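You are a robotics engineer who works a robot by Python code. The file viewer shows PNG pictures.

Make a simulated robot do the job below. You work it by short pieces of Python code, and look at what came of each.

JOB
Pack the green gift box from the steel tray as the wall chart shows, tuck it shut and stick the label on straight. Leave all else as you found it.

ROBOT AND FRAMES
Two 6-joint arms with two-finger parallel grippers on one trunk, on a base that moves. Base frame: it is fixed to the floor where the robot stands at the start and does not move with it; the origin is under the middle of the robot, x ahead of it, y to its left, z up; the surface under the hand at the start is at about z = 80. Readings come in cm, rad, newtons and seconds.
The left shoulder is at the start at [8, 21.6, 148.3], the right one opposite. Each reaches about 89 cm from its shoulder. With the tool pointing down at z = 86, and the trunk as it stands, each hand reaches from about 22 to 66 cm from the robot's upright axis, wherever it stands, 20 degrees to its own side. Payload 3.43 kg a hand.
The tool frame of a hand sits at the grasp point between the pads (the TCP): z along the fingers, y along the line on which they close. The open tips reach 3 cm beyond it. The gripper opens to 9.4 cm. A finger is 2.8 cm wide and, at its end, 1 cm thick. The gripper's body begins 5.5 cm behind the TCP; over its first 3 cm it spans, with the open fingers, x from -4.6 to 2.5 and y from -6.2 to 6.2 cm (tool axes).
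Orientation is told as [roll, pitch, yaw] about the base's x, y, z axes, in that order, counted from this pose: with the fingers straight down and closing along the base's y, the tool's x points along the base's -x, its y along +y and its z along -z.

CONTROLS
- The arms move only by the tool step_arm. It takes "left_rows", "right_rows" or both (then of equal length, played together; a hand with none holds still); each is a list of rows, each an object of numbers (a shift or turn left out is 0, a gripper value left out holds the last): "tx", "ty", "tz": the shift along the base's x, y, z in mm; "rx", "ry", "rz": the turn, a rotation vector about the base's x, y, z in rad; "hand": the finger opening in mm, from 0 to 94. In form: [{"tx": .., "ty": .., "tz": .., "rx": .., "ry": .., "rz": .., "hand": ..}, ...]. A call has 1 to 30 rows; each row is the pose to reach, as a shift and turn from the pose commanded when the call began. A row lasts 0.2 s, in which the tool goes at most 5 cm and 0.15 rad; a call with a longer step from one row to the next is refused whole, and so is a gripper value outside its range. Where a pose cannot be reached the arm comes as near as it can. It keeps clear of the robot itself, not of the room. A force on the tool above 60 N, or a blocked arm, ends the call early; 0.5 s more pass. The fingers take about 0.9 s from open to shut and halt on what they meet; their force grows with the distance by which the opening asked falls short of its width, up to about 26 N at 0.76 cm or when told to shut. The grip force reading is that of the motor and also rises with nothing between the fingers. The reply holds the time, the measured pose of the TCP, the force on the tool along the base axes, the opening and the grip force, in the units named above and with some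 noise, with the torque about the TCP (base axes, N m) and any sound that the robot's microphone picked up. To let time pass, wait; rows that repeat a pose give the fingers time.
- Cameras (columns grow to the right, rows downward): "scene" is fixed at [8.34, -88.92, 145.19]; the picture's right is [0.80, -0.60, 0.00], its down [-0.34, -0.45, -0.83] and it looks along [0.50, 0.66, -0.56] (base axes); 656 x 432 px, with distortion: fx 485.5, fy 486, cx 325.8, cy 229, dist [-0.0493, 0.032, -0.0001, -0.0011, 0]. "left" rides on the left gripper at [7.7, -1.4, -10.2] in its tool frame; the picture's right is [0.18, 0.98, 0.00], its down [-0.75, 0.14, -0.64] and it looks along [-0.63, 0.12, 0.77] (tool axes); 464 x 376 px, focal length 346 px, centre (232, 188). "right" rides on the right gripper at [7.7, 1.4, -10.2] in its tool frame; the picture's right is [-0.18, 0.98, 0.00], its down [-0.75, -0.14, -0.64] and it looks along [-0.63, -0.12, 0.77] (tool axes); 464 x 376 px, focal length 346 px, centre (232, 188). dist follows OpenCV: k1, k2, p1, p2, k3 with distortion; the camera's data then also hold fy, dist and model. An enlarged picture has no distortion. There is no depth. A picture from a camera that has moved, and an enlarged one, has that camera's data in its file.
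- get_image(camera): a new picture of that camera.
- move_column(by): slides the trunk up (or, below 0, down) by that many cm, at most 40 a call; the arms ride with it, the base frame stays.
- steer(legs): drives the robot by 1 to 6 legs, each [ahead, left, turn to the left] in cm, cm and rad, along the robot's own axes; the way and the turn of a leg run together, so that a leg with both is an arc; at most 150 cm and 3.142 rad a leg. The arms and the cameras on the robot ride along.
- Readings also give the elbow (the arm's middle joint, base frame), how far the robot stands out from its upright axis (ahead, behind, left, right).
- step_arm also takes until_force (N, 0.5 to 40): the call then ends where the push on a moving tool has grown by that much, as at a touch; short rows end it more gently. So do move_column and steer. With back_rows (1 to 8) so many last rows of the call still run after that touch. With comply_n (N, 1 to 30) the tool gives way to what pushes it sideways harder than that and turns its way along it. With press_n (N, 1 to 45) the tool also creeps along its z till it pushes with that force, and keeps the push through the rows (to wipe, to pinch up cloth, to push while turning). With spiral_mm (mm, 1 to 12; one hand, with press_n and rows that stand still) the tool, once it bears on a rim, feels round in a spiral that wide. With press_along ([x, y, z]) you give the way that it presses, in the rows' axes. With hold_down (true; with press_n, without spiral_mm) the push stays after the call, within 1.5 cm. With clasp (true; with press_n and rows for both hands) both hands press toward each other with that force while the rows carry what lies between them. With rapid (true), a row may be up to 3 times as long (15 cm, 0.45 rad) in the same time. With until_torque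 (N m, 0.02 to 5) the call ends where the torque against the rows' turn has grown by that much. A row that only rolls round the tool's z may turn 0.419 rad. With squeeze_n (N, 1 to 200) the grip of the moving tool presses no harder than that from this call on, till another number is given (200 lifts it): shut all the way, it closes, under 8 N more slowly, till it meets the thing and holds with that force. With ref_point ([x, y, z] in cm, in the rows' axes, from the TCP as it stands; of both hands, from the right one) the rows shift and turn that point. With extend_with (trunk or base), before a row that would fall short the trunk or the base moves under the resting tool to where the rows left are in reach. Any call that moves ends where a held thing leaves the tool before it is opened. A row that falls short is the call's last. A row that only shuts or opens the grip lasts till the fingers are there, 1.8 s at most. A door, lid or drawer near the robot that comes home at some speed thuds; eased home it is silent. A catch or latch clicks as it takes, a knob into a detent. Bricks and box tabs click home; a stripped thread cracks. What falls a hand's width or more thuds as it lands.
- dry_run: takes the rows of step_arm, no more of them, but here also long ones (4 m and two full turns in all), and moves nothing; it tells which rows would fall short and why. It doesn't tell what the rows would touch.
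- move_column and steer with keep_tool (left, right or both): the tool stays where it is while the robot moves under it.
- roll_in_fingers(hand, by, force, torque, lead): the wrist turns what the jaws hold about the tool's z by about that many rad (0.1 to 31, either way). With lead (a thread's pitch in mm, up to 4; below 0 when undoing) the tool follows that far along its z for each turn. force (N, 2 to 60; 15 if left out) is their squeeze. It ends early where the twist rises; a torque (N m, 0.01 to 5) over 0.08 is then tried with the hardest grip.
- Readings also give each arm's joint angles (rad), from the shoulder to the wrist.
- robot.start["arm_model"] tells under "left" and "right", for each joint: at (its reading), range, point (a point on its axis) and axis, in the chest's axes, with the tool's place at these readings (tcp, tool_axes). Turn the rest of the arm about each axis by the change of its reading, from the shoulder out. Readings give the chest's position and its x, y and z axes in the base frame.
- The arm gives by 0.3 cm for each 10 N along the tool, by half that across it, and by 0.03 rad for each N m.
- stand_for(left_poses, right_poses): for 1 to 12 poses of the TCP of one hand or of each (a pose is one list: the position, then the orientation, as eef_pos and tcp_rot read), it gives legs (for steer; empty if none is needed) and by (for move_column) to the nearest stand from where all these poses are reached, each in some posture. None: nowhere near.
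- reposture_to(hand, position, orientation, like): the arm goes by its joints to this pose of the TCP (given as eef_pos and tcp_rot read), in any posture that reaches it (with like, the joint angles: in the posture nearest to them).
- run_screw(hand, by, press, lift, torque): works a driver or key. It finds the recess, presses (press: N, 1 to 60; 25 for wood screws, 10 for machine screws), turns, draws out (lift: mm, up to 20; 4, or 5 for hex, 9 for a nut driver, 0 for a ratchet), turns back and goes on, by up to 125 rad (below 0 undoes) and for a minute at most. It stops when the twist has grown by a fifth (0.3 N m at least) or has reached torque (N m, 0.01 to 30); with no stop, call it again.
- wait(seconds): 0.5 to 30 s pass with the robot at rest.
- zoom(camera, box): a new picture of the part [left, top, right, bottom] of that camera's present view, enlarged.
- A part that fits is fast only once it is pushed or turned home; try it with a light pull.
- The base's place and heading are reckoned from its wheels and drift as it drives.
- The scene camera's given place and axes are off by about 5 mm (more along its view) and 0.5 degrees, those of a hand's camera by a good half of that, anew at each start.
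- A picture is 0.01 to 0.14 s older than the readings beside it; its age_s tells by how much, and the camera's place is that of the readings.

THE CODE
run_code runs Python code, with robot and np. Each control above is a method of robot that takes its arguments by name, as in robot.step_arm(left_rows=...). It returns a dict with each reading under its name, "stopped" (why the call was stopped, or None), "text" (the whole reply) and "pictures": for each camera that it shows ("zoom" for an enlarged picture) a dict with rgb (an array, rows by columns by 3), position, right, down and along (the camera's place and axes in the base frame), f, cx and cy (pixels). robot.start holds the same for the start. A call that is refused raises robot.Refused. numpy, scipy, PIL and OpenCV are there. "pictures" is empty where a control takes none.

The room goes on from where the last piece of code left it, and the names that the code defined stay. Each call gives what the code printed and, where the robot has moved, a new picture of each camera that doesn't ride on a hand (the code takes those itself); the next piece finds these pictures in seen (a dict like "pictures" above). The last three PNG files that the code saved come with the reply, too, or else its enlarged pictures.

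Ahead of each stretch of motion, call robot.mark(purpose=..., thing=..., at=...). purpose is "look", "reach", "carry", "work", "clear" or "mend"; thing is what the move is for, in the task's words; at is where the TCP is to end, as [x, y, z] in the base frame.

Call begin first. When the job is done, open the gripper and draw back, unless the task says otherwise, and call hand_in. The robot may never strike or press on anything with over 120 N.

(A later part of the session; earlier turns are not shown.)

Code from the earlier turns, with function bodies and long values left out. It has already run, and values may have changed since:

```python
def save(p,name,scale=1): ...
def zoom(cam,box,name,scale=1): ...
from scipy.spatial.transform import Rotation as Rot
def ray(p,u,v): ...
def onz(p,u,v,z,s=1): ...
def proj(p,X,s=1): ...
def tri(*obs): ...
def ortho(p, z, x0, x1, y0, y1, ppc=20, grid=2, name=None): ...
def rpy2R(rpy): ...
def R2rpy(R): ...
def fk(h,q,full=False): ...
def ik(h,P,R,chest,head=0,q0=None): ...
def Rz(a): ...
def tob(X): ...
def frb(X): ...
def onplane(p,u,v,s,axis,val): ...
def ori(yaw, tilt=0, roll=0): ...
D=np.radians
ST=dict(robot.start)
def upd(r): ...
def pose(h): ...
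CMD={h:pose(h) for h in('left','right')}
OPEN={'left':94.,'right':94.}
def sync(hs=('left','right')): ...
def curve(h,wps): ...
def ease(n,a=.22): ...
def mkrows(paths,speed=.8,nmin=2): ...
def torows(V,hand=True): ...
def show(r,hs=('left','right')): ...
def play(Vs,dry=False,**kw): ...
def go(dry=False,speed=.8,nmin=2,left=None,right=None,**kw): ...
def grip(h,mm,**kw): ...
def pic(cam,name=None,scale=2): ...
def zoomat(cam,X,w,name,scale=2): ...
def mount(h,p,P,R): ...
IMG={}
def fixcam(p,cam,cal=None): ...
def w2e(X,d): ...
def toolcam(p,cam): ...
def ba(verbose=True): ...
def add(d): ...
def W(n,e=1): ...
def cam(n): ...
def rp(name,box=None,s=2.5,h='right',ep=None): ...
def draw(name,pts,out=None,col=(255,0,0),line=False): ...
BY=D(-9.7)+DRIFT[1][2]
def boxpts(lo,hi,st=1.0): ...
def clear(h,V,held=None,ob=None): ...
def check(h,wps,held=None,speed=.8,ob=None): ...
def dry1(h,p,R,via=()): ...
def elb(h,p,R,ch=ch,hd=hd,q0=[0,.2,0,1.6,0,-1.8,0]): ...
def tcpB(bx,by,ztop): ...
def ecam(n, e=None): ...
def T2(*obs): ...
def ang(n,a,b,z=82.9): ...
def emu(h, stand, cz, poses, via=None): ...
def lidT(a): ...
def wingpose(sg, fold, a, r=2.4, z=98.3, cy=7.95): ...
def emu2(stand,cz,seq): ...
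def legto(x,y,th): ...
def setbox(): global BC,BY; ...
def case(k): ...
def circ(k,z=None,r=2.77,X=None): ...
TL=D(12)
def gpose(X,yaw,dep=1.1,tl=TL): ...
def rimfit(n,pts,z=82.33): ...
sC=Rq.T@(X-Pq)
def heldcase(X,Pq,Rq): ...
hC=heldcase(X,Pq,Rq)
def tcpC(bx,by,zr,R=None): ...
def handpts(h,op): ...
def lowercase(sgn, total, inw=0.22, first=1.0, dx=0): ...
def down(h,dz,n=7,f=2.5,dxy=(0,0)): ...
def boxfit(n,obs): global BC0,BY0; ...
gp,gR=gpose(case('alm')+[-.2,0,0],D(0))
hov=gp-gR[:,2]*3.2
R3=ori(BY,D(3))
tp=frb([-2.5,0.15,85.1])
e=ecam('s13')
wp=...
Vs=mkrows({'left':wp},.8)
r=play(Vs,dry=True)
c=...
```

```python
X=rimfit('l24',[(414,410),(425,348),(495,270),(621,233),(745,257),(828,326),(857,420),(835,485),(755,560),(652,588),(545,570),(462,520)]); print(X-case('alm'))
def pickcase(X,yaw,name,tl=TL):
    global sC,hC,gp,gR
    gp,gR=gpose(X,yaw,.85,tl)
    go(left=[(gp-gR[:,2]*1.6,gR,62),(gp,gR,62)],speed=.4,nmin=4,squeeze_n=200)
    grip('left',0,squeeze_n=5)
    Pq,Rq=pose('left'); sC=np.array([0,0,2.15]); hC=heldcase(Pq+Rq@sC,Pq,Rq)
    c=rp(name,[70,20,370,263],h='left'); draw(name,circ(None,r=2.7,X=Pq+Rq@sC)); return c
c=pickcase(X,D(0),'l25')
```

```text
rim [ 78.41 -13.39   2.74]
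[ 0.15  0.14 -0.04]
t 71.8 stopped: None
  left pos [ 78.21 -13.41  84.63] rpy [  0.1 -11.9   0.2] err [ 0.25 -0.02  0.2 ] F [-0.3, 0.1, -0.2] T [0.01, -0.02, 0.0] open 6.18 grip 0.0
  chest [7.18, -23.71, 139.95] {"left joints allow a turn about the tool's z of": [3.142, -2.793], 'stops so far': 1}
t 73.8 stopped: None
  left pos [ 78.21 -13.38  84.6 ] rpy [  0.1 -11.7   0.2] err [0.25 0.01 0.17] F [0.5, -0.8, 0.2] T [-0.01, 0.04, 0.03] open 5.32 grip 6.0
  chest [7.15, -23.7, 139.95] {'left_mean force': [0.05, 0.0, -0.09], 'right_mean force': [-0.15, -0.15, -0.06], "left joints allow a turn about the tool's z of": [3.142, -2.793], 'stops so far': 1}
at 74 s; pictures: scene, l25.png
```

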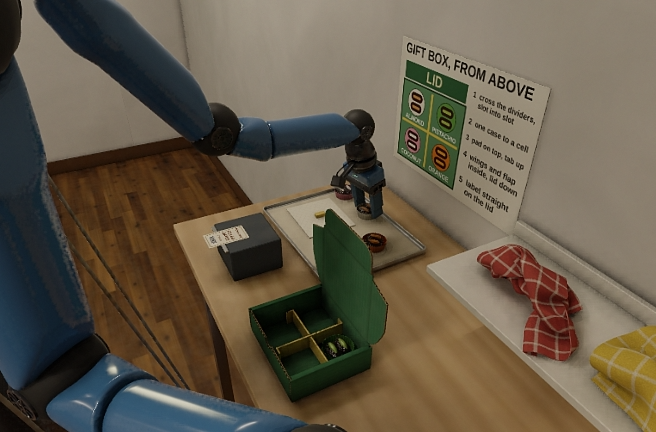

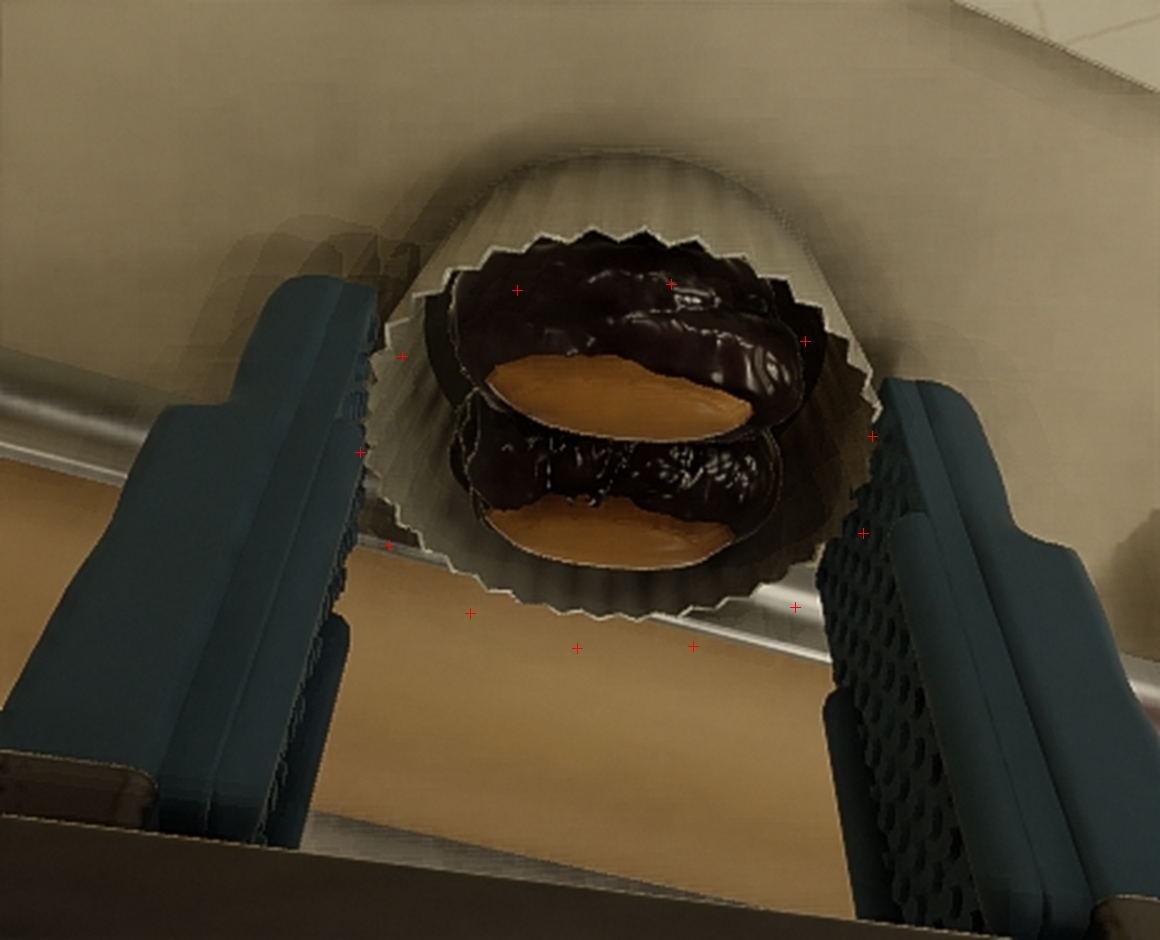

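```python
def seat(n,pts):
    global sC,hC
    X=rimfit(n,pts); Pq,Rq=pose('left'); sC=Rq.T@(X-Pq); hC=heldcase(X,Pq,Rq); print('in tool',sC)
seat('l25',[(385,326),(447,272),(540,235),(645,229),(742,257),(822,306),(867,375),(865,480),(815,560),(725,603),(600,619),(490,592),(400,525),(368,440)])
p=zoomat('scene',[78,-13.5,83],60,'s25'); print(ST['left_joint angles'])
```

```text
rim [ 78.23 -13.47   2.68]
in tool [ 0.44 -0.09  2.23]
[0.194, 0.52, 0.0, 0.984, -0.03, -1.302, 0.148]
at 74 s; pictures: s25.png
```

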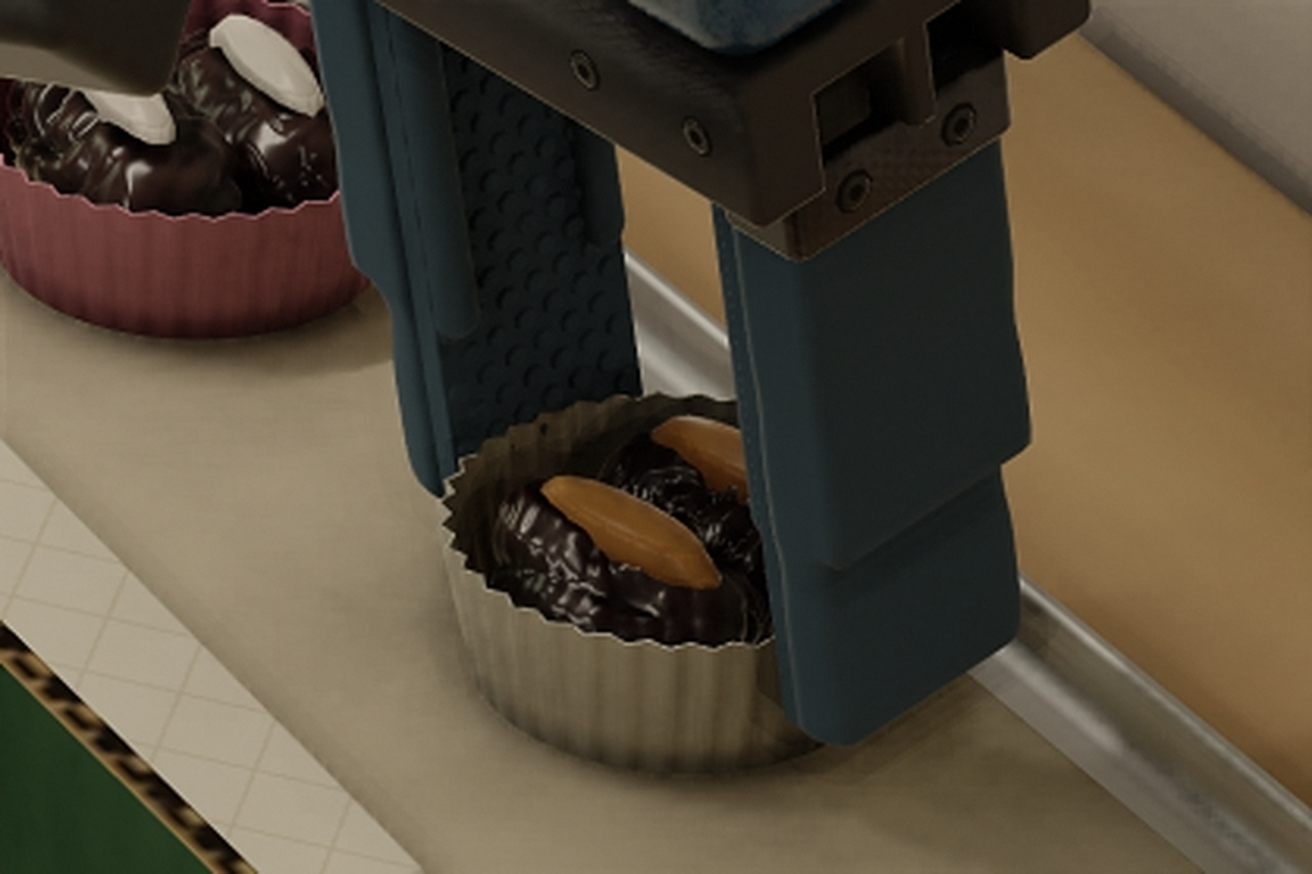

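```python
sC[1]=0
def cellR(sg,tl,roll=9): return Rz(BY)@Rot.from_euler('x',sg*D(roll)).as_matrix()@ori(0,tl)
Rc=cellR(1,D(14)); print('tool z in box',Rz(-BY)@Rc[:,2])
wp=[(gp+[-.3,0,4],gR),([68,-14.2,91.8],gR),([55,-16,93.4],ori(D(-6),TL)),(frb([2.0,19,93.2]),ori(BY,TL)),(frb([1.2,12,92.2]),cellR(1,TL,3)),(frb([2.2,5.5,90.5]),cellR(1,D(14),8)),tcpC(3.45,4.1,86.8,Rc)]
Vs=mkrows({'left':wp},.65); clear('left',Vs['left'],hC); r=play(Vs,dry=True)
```

```text
tool z in box [ 0.24  0.15 -0.96]
{('finger', 'lid'): (1.58, 17), ('finger', 'wings'): (1.2, 17), ('finger', 'wallL'): (1.15, 17), ('finger', 'disp'): (2.35, 11), ('finger', 'divB'): (2.15, 17), ('body', 'lid'): (0.53, 17), ('body', 'wings'): (1.46, 15), ('held', 'lid'): (0.8, 17), ('held', 'wings'): (1.91, 15), ('held', 'wallL'): (1.11, 16), ('held', 'disp'): (1.47, 11), ('held', 'divA'): (1.76, 17), ('held', 'divB'): (2.39, 17)}
18 rows: every row is in reach
at 74 s; pictures: scene
```

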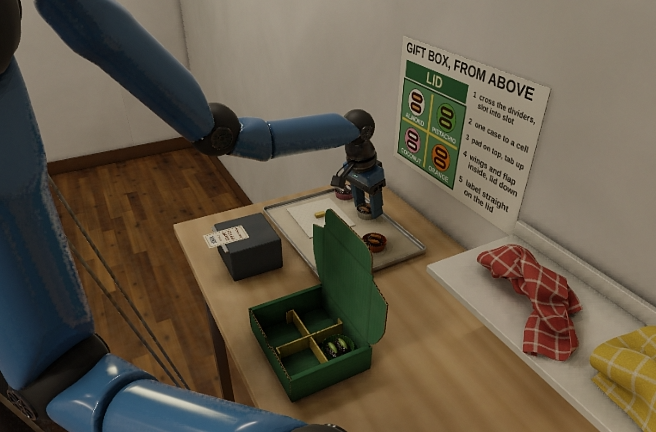

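```python
robot.mark(purpose='carry',thing='almond case to the back left cell',at=list(tcpC(3.5,4.1,82.8,Rc)[0]))
play(Vs)
c=rp('l26',h='left'); p=zoom('scene',[255,275,385,362],'s26',2); IMG['s26']=('scene',0,2)
```

```text
t 77.7 stopped: None
  left pos [ 45.75 -36.66  89.29] rpy [  9.2 -13.8 -11.3] err [ 0.1  -0.02  0.25] F [0.3, -0.2, -0.7] T [-0.02, 0.01, 0.02] open 5.32 grip 6.5
  chest [7.17, -23.74, 139.95] {"left joints allow a turn about the tool's z of": [3.665, -2.094], 'stops so far': 1}
at 78 s; pictures: scene, l26.png, s26.png
```

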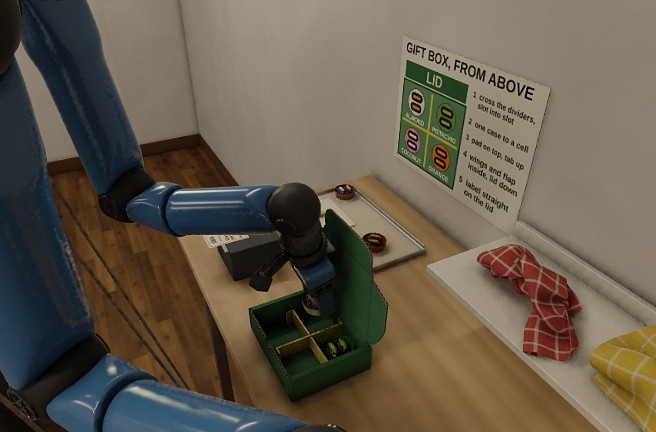

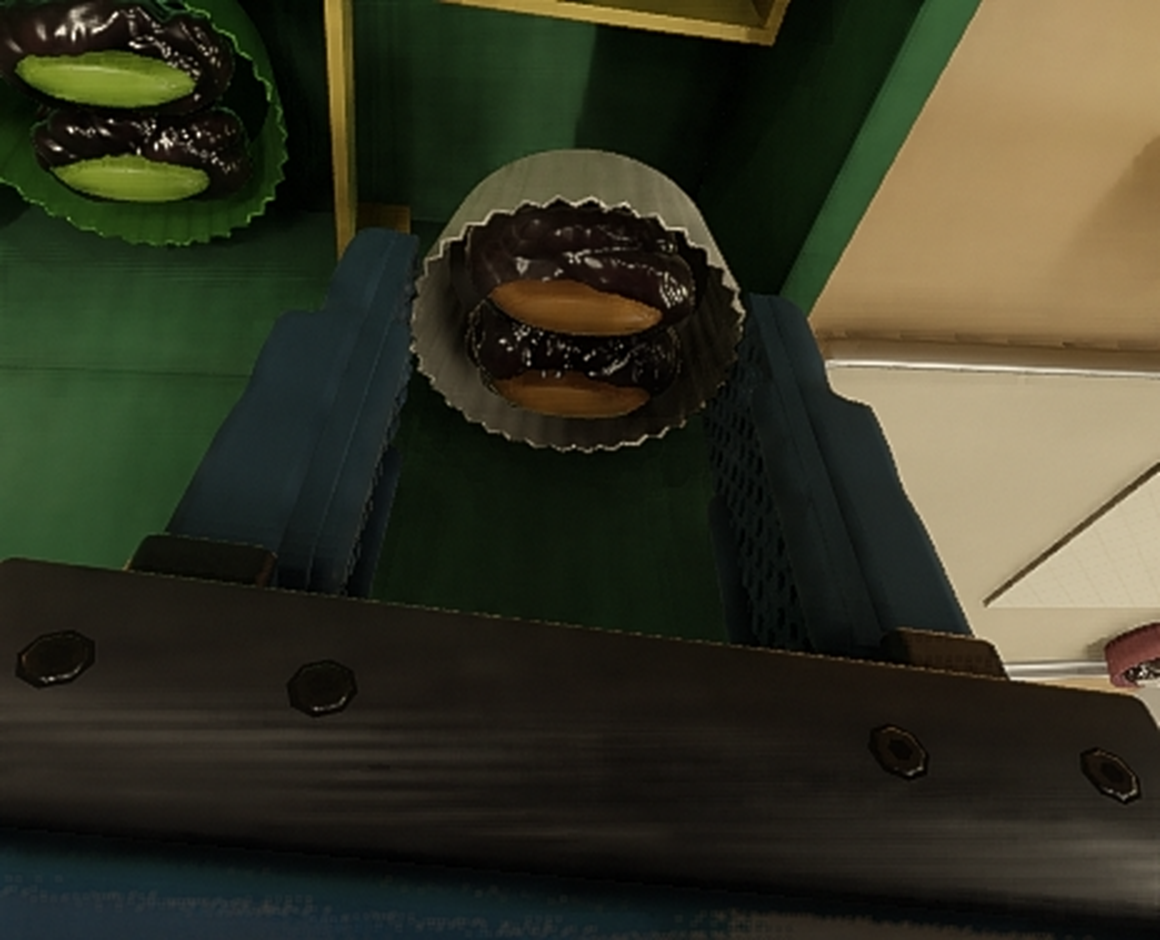

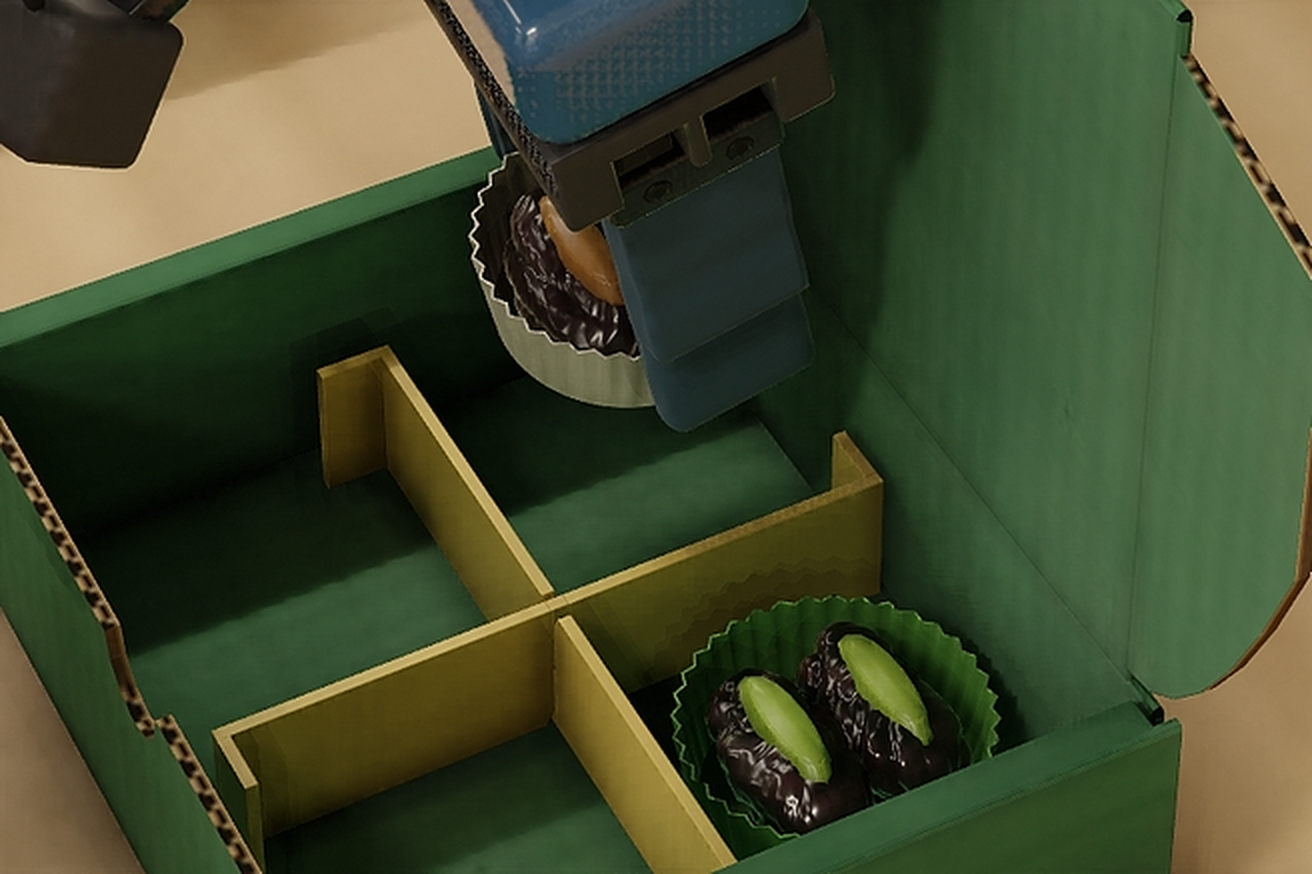

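```python
def rep(c,items):
    for n,uv,z in items: print(n,tob(onz(c,*uv,z,2.5)))
    Pq,Rq=pose('left'); print('case',tob(Pq+Rq@sC),'cmd case',tob(CMD['left'][0]+CMD['left'][1]@sC))
rep(c,[('L in a',(924,2),85.2),('L in b',(780,292),85.2),('B a',(332,2),83.1),('B b',(345,245),83.1),('A l',(772,45),83.1),('A mid',(445,2),83.1),('floor back',(290,212),80.38),('crease',(100,370),85.2)])
```

```text
L in a [-1.35  8.32 85.2 ]
L in b [ 4.08  8.32 85.2 ]
B a [ 0.78  0.23 83.1 ]
B b [ 5.49  0.26 83.1 ]
A l [ 0.56  7.32 83.1 ]
A mid [ 0.56  1.91 83.1 ]
floor back [ 7.   -1.11 80.38]
crease [ 7.05 -4.09 85.2 ]
case [ 3.55  4.1  87.05] cmd case [ 3.45  4.1  86.8 ]
at 78 s; pictures: none, as the robot has not moved
```

```python
def setdown(dx,dy,dz,f=2.5):
    zs=[.5,1.2]+list(np.linspace(1.2,dz,9)[1:]); ks=[.6,1]+[1]*8
    V=np.array([np.r_[Rz(BY)@np.array([dx*k,dy*k,-z]),0,0,0,0] for z,k in zip(zs,ks)]); end=CMD['left'][0]+V[-1,:3]; R=CMD['left'][1]
    r=upd(robot.step_arm(left_rows=torows(V,False),until_force=f))
    CMD['left']=(np.r_[end[:2],ST['left_eef_pos'][2] if r['stopped'] else end[2]],R); show(r,['left']); Pq,Rq=pose('left'); print('case',tob(Pq+Rq@sC))
setdown(.1,.17,4.15)
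c=rp('l27',h='left'); p=zoom('scene',[255,275,385,362],'s27',2); IMG['s27']=('scene',0,2)
```

```text
t 80.2 stopped: None
  left pos [ 45.86 -36.25  84.9 ] rpy [  9.1 -13.8 -11.3] err [0.08 0.24 0.01] F [0.1, 0.6, 0.3] T [-0.02, 0.0, 0.01] open 5.32 grip 5.9
  chest [7.15, -23.72, 139.95] {"left joints allow a turn about the tool's z of": [3.84, -2.094], 'stops so far': 1}
case [ 3.59  4.52 82.66]
at 80 s; pictures: scene, l27.png, s27.png
```

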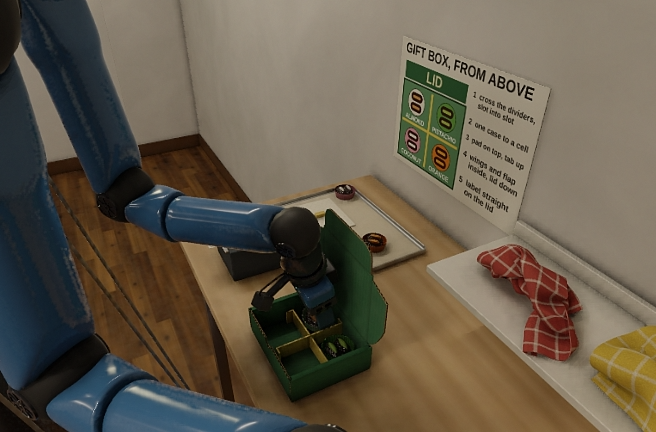

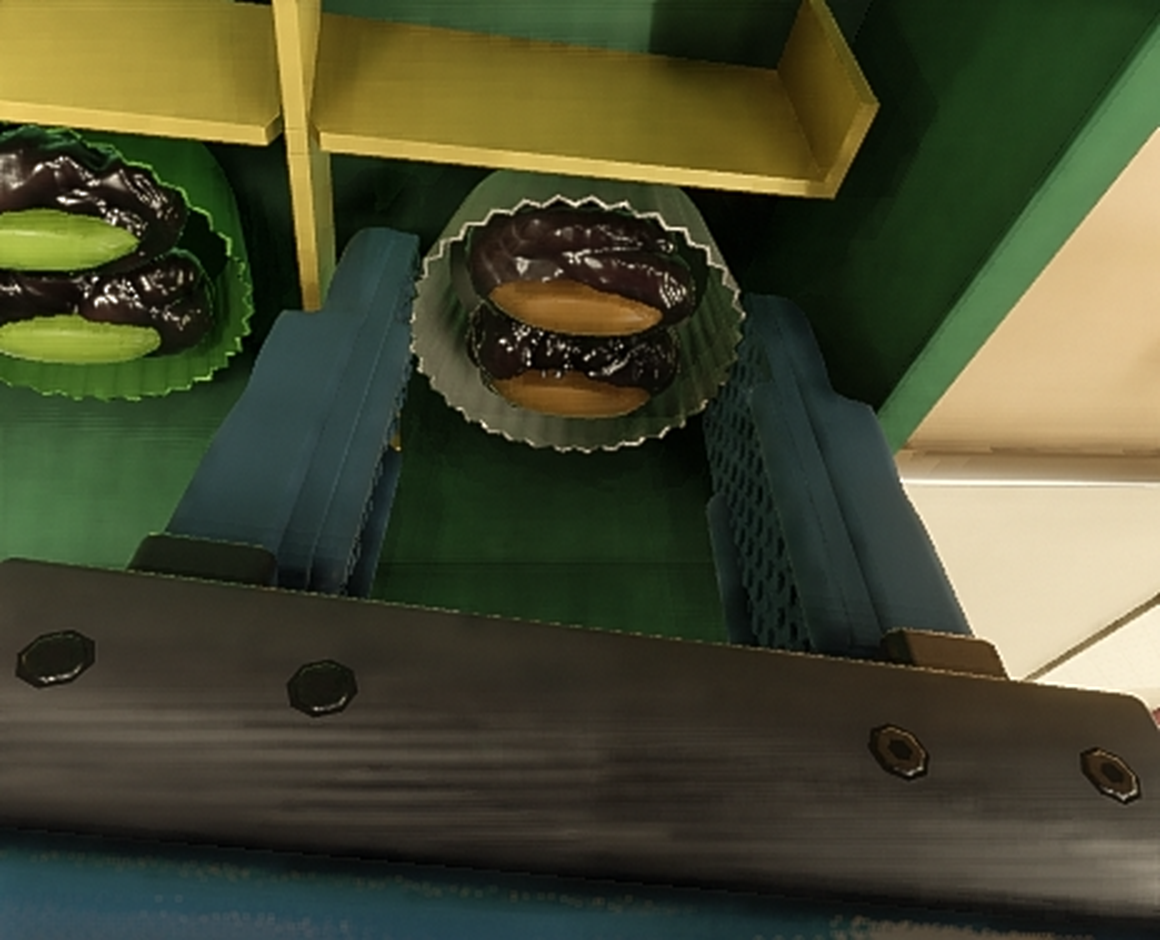

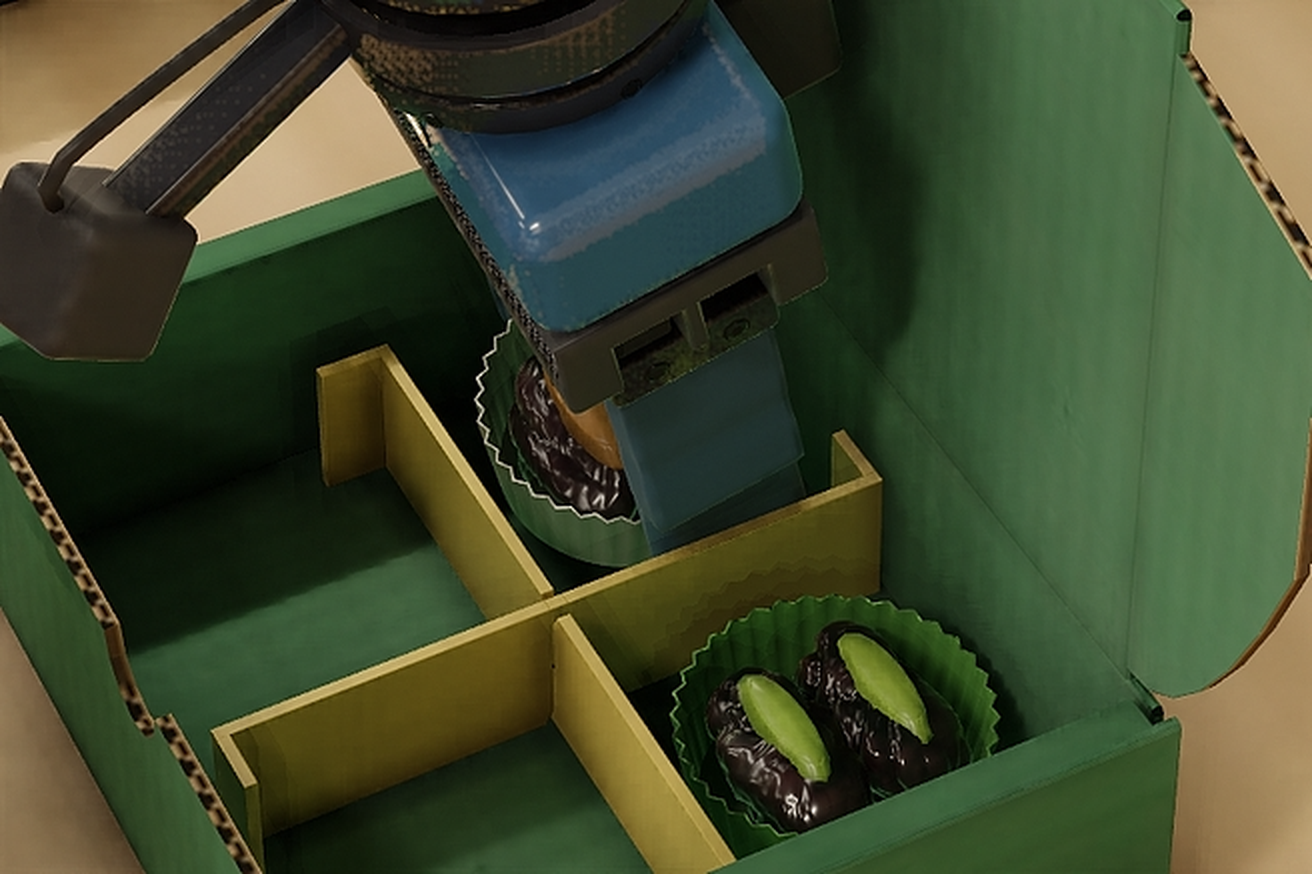

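```python
def release(sg,inw,w0):
    OPEN['left']=w0
    V=np.array([np.r_[Rz(BY)@np.array([0,-sg*inw,0]),0,0,0,w0+3.8]]*3); V[0,6]=V[1,6]=V[2,6]=w0+3.8
    return play({'left':V})
robot.mark(purpose='clear',thing='almond case',at=list(frb([1.5,6,90.5])))
release(1,.18,53.2)
p0,Rc=CMD['left']
go(left=[(p0+[0,0,2.2],Rc),(p0+Rz(BY)@[-.5,0,4.4],Rc),(frb([1.5,6,90.5]),cellR(1,TL,4))],speed=.45,squeeze_n=200)
c=rp('l28',h='left'); p=zoom('scene',[240,265,380,402],'s28',2); IMG['s28']=('scene',0,2)
```

```text
t 80.9 stopped: None
  left pos [ 45.85 -36.55  84.99] rpy [  9.1 -13.8 -11.3] err [0.1  0.12 0.1 ] F [-0.2, 0.2, 0.2] T [-0.01, 0.02, -0.02] open 5.7 grip 0.0
  chest [7.15, -23.72, 139.95] {'left_mean force': [-0.21, -0.36, -0.07], 'right_mean force': [0.24, -0.14, 0.05], "left joints allow a turn about the tool's z of": [3.84, -2.094], 'stops so far': 1}
t 82.2 stopped: None
  left pos [ 44.28 -34.01  90.72] rpy [  4.2 -11.8  -9.8] err [0.08 0.11 0.22] F [0.0, -0.6, 0.3] T [-0.01, -0.04, 0.04] open 5.7 grip 0.1
  chest [7.0, -23.67, 140.13] {"left joints allow a turn about the tool's z of": [3.665, -2.094], 'stops so far': 1}
at 82 s; pictures: scene, l28.png, s28.png
```

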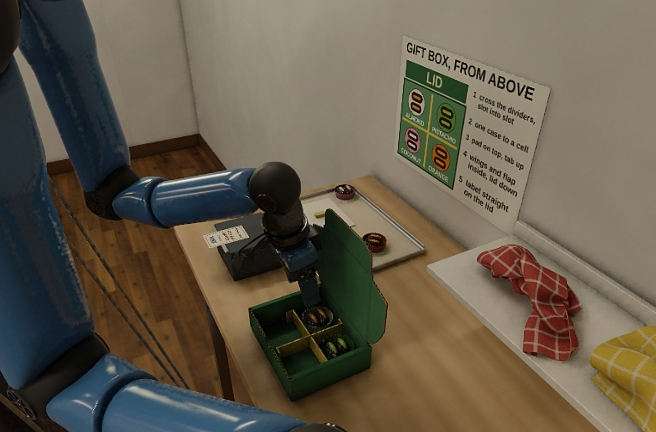

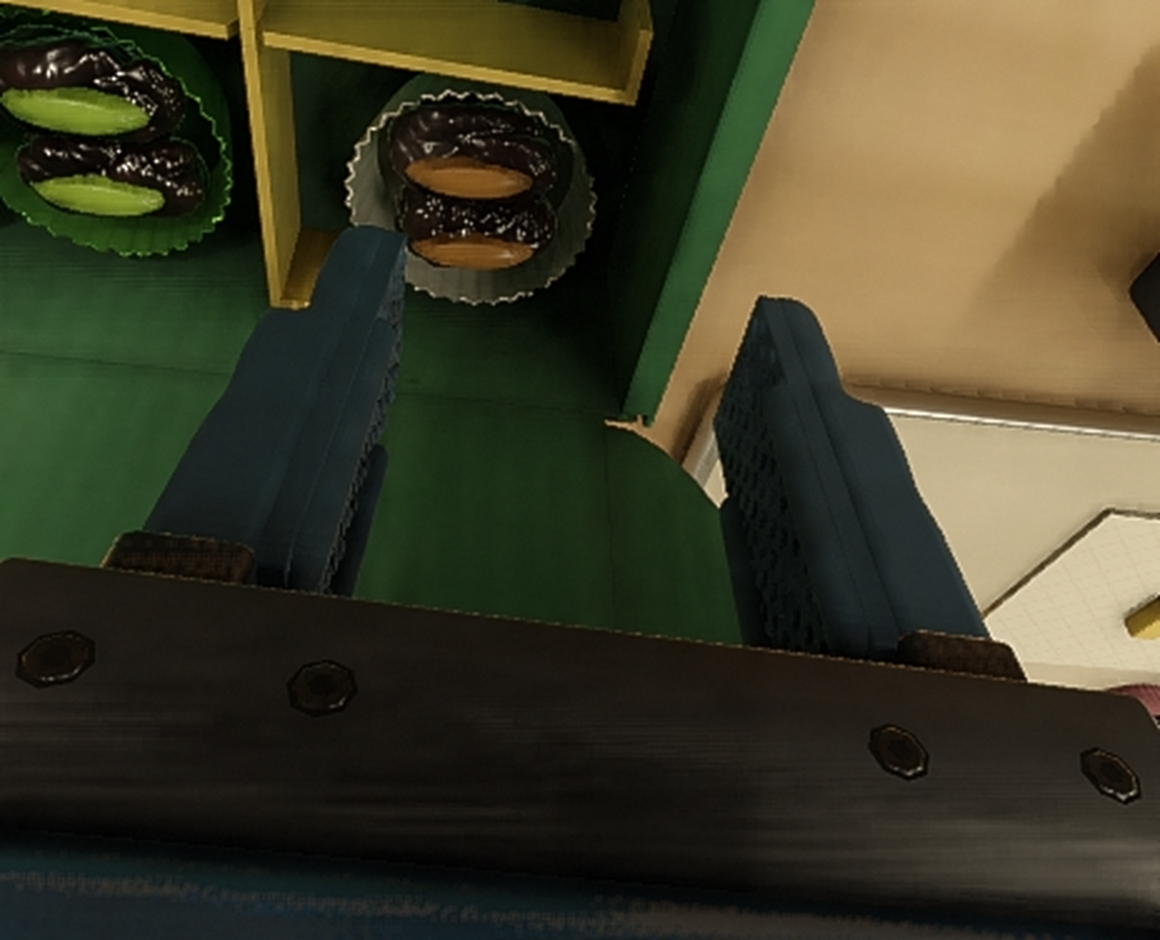

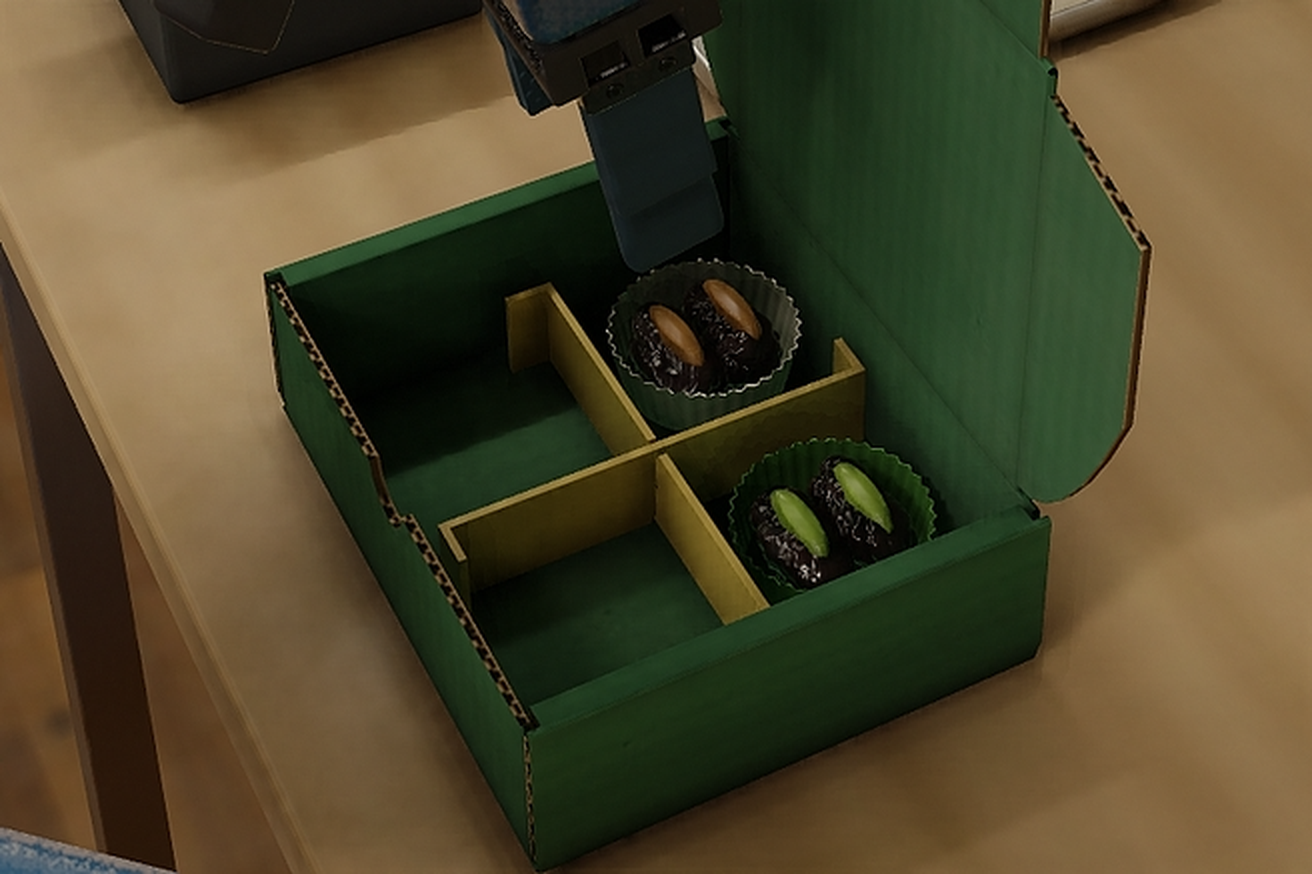

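```python
boxfit('s28',{'FRtop':(530,736),'FLtop':(264,274),'BRtop':(1050,520),'BRbot':(1038,654)})
rep(c,[('L in a',(760,2),85.2),('L in b',(622,405),85.2),('B a',(247,2),83.1),('B b',(276,300),83.1),('A l',(634,105),83.1)])
Xa=rimfit('l28',[(345,185),(360,135),(425,97),(500,93),(565,130),(596,200),(570,268),(490,303),(420,290)]); print('almond',tob(Xa))
T10=D(10)
gp,gR=gpose(case('ora')+[.1,.1,0],D(32),.85,T10); hov=gp-gR[:,2]*3.2
wp=[(frb([1.2,16,92.6]),ori(BY,TL),62),([55,-16,92.6],ori(D(2),TL),66),([65,-21,90.6],ori(D(24),T10)),(hov,gR,66)]
Vs=mkrows({'left':wp},.75); clear('left',Vs['left']); r=play(Vs,dry=True)
if 'every row' in r['text']:
    robot.mark(purpose='reach',thing='orange case',at=list(gp))
    play(Vs); c=rp('l29',[70,0,370,243],h='left'); draw('l29',circ('ora'))
```

```text
moved [-0.   -0.28] 0.38 res 0.06
box [ 41.77 -39.7    0.  ] -9.044713589707605
L in a [-2.55  8.09 85.2 ]
L in b [ 6.57  8.01 85.2 ]
B a [-0.24  0.06 83.1 ]
B b [ 6.48 -0.06 83.1 ]
A l [ 0.49  7.01 83.1 ]
case [ 1.61  6.18 88.46] cmd case [ 1.56  6.04 88.24]
rim [ 46.21 -36.15   2.73]
almond [ 3.83  4.2  82.33]
{('finger', 'wallL'): (2.43, 0), ('finger', 'disp'): (1.77, 4), ('body', 'lid'): (2.22, 0), ('body', 'wings'): (1.82, 0), ('cam', 'wings'): (1.53, 9)}
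13 rows: every row is in reach
t 85.3 stopped: None
  left pos [ 70.1  -24.89  87.72] rpy [-0.1 -9.8 31.9] err [0.14 0.04 0.06] F [0.2, 1.1, 0.4] T [-0.02, -0.02, -0.02] open 6.51 grip 0.1
  chest [7.04, -23.67, 139.94] {"left joints allow a turn about the tool's z of": [3.84, -1.92], 'stops so far': 1}
at 85 s; pictures: scene, l29.png
```

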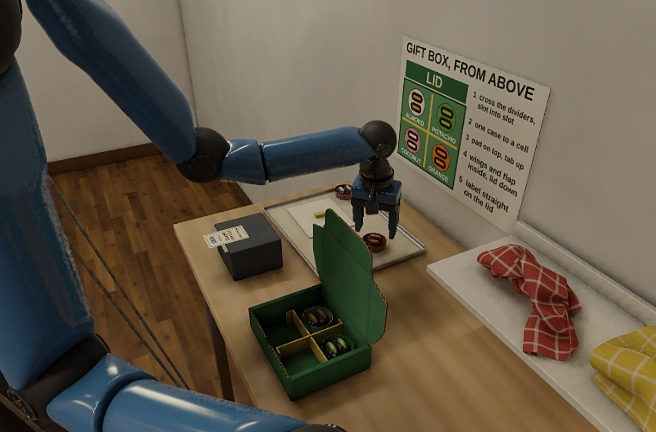

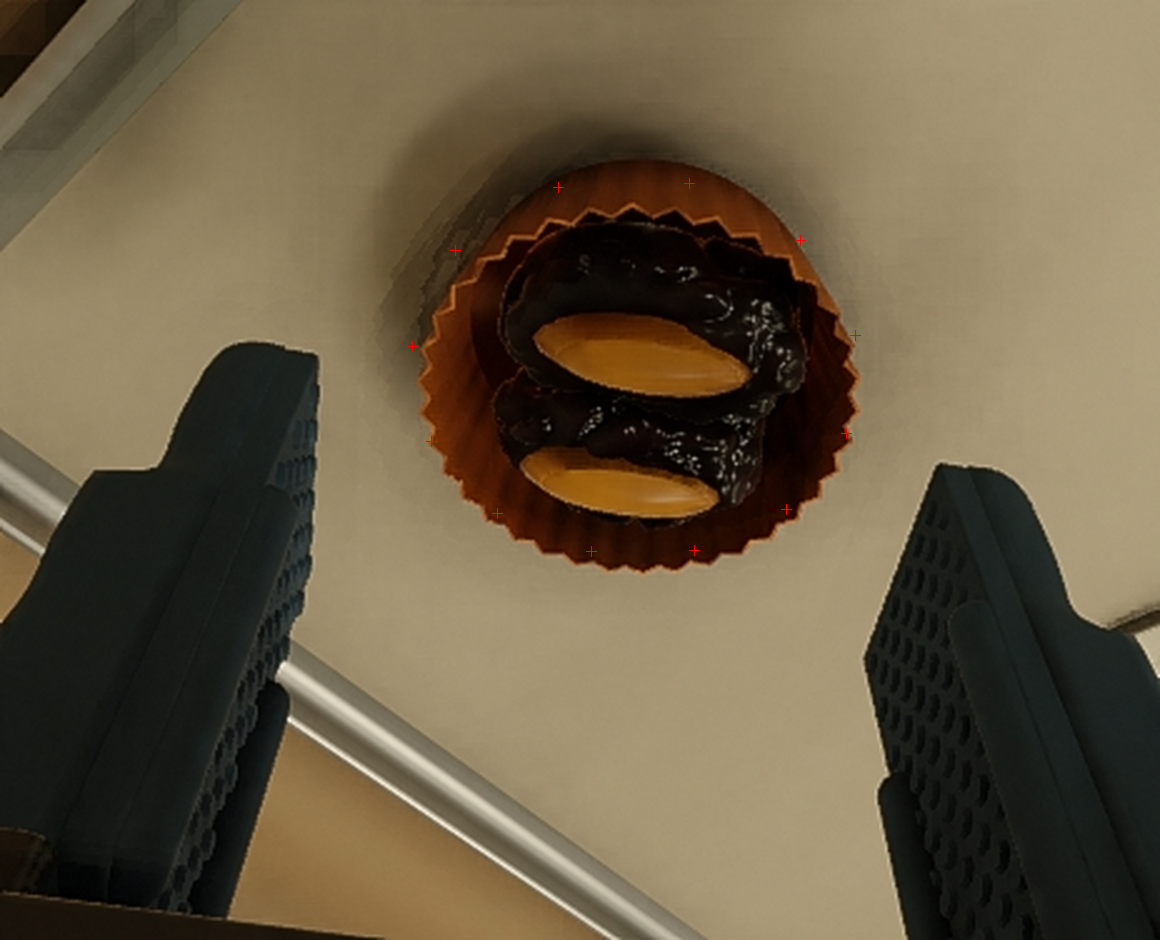

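```python
X=rimfit('l29',[(419,380),(433,317),(512,236),(633,204),(758,240),(838,312),(860,380),(845,460),(772,535),(643,572),(515,538),(443,472)]); print(X-case('ora'))
c=pickcase(X+[-.2,-.05,-.1],D(32),'l30',T10)
```

```text
rim [ 70.89 -24.27   2.78]
[ 0.24  0.27 -0.06]
t 86.5 stopped: None
  left pos [ 70.46 -24.33  84.53] rpy [ 0.1 -9.8 32. ] err [0.09 0.19 0.18] F [0.3, 0.0, -0.8] T [0.01, -0.01, 0.04] open 6.25 grip 0.0
  chest [7.04, -23.67, 139.94] {"left joints allow a turn about the tool's z of": [3.84, -1.92], 'stops so far': 1}
t 87.6 stopped: None
  left pos [ 70.49 -24.34  84.57] rpy [ 0.2 -9.8 31.9] err [0.12 0.18 0.22] F [0.5, 0.4, 1.0] T [0.01, 0.0, 0.0] open 5.4 grip 4.0
  chest [7.01, -23.67, 139.94] {'left_mean force': [-0.11, -0.03, 0.46], 'right_mean force': [-0.01, 0.22, -0.04], "left joints allow a turn about the tool's z of": [3.84, -1.92], 'stops so far': 1}
at 88 s; pictures: scene, l30.png
```

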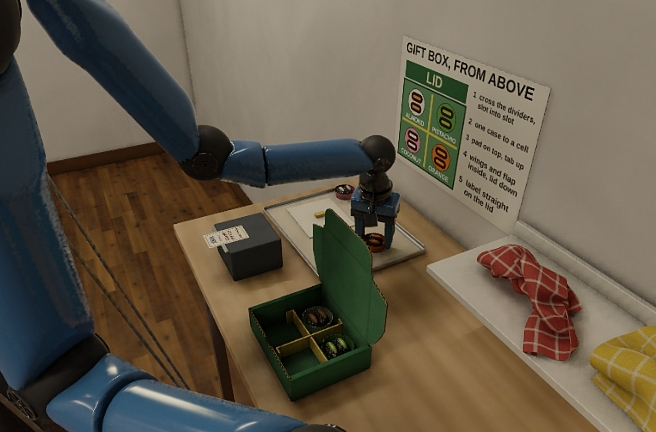

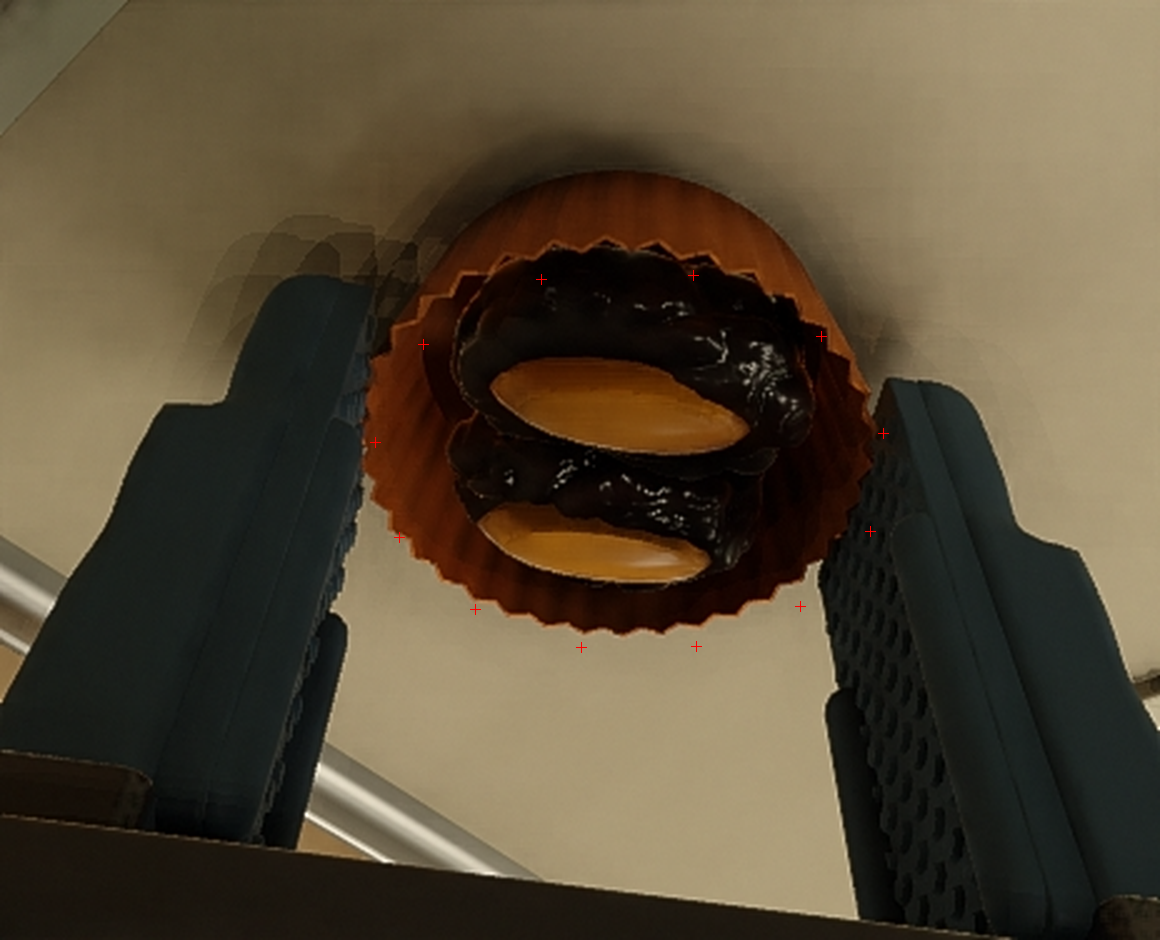

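```python
seat('l30',[(392,326),(460,273),(553,241),(658,241),(753,272),(832,328),(868,395),(858,505),(810,567),(737,614),(622,634),(498,610),(412,555),(364,460)]); sC[1]=0
Rc=cellR(-1,T10); print('tool z in box',Rz(-BY)@Rc[:,2])
wp=[(gp+[-.3,0,4],gR),([65,-20.5,92],ori(D(20),T10)),([54.5,-16,93.4],ori(D(0),T10)),(frb([1.5,19,93.2]),ori(BY,T10)),(frb([-1.2,10,91.8]),cellR(-1,T10,2)),(frb([-2.9,0,90.3]),cellR(-1,T10,7)),tcpC(-2.95,-4.1,86.8,Rc)]
Vs=mkrows({'left':wp},.65); clear('left',Vs['left'],hC); r=play(Vs,dry=True)
if 'every row' in r['text']:
    robot.mark(purpose='carry',thing='orange case to the front right cell',at=list(tcpC(-2.95,-4.1,82.8,Rc)[0]))
    play(Vs)
    c=rp('l31',h='left'); p=zoom('scene',[255,295,385,382],'s31',2); IMG['s31']=('scene',0,2)
```

```text
rim [ 70.75 -24.41   2.72]
in tool [ 0.2  -0.21  2.24]
tool z in box [ 0.17 -0.15 -0.97]
{('finger', 'wallL'): (2.3, 14), ('finger', 'wallR'): (1.17, 18), ('finger', 'wallF'): (2.76, 18), ('finger', 'disp'): (2.37, 10), ('finger', 'divB'): (2.18, 18), ('cam', 'wings'): (2.42, 5), ('held', 'wallL'): (1.72, 14), ('held', 'wallR'): (1.34, 18), ('held', 'wallF'): (1.57, 18), ('held', 'disp'): (1.52, 10), ('held', 'divA'): (2.0, 18), ('held', 'divB'): (2.18, 17)}
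19 rows: every row is in reach
t 91.9 stopped: None
  left pos [ 38.02 -42.83  89.07] rpy [-9.  -9.6 -7.5] err [-0.06  0.08  0.06] F [0.4, 0.3, -0.2] T [0.02, 0.02, 0.02] open 5.4 grip 4.4
  chest [7.02, -23.68, 139.94] {"left joints allow a turn about the tool's z of": [4.014, -1.92], 'stops so far': 1}
at 92 s; pictures: scene, l31.png, s31.png
```

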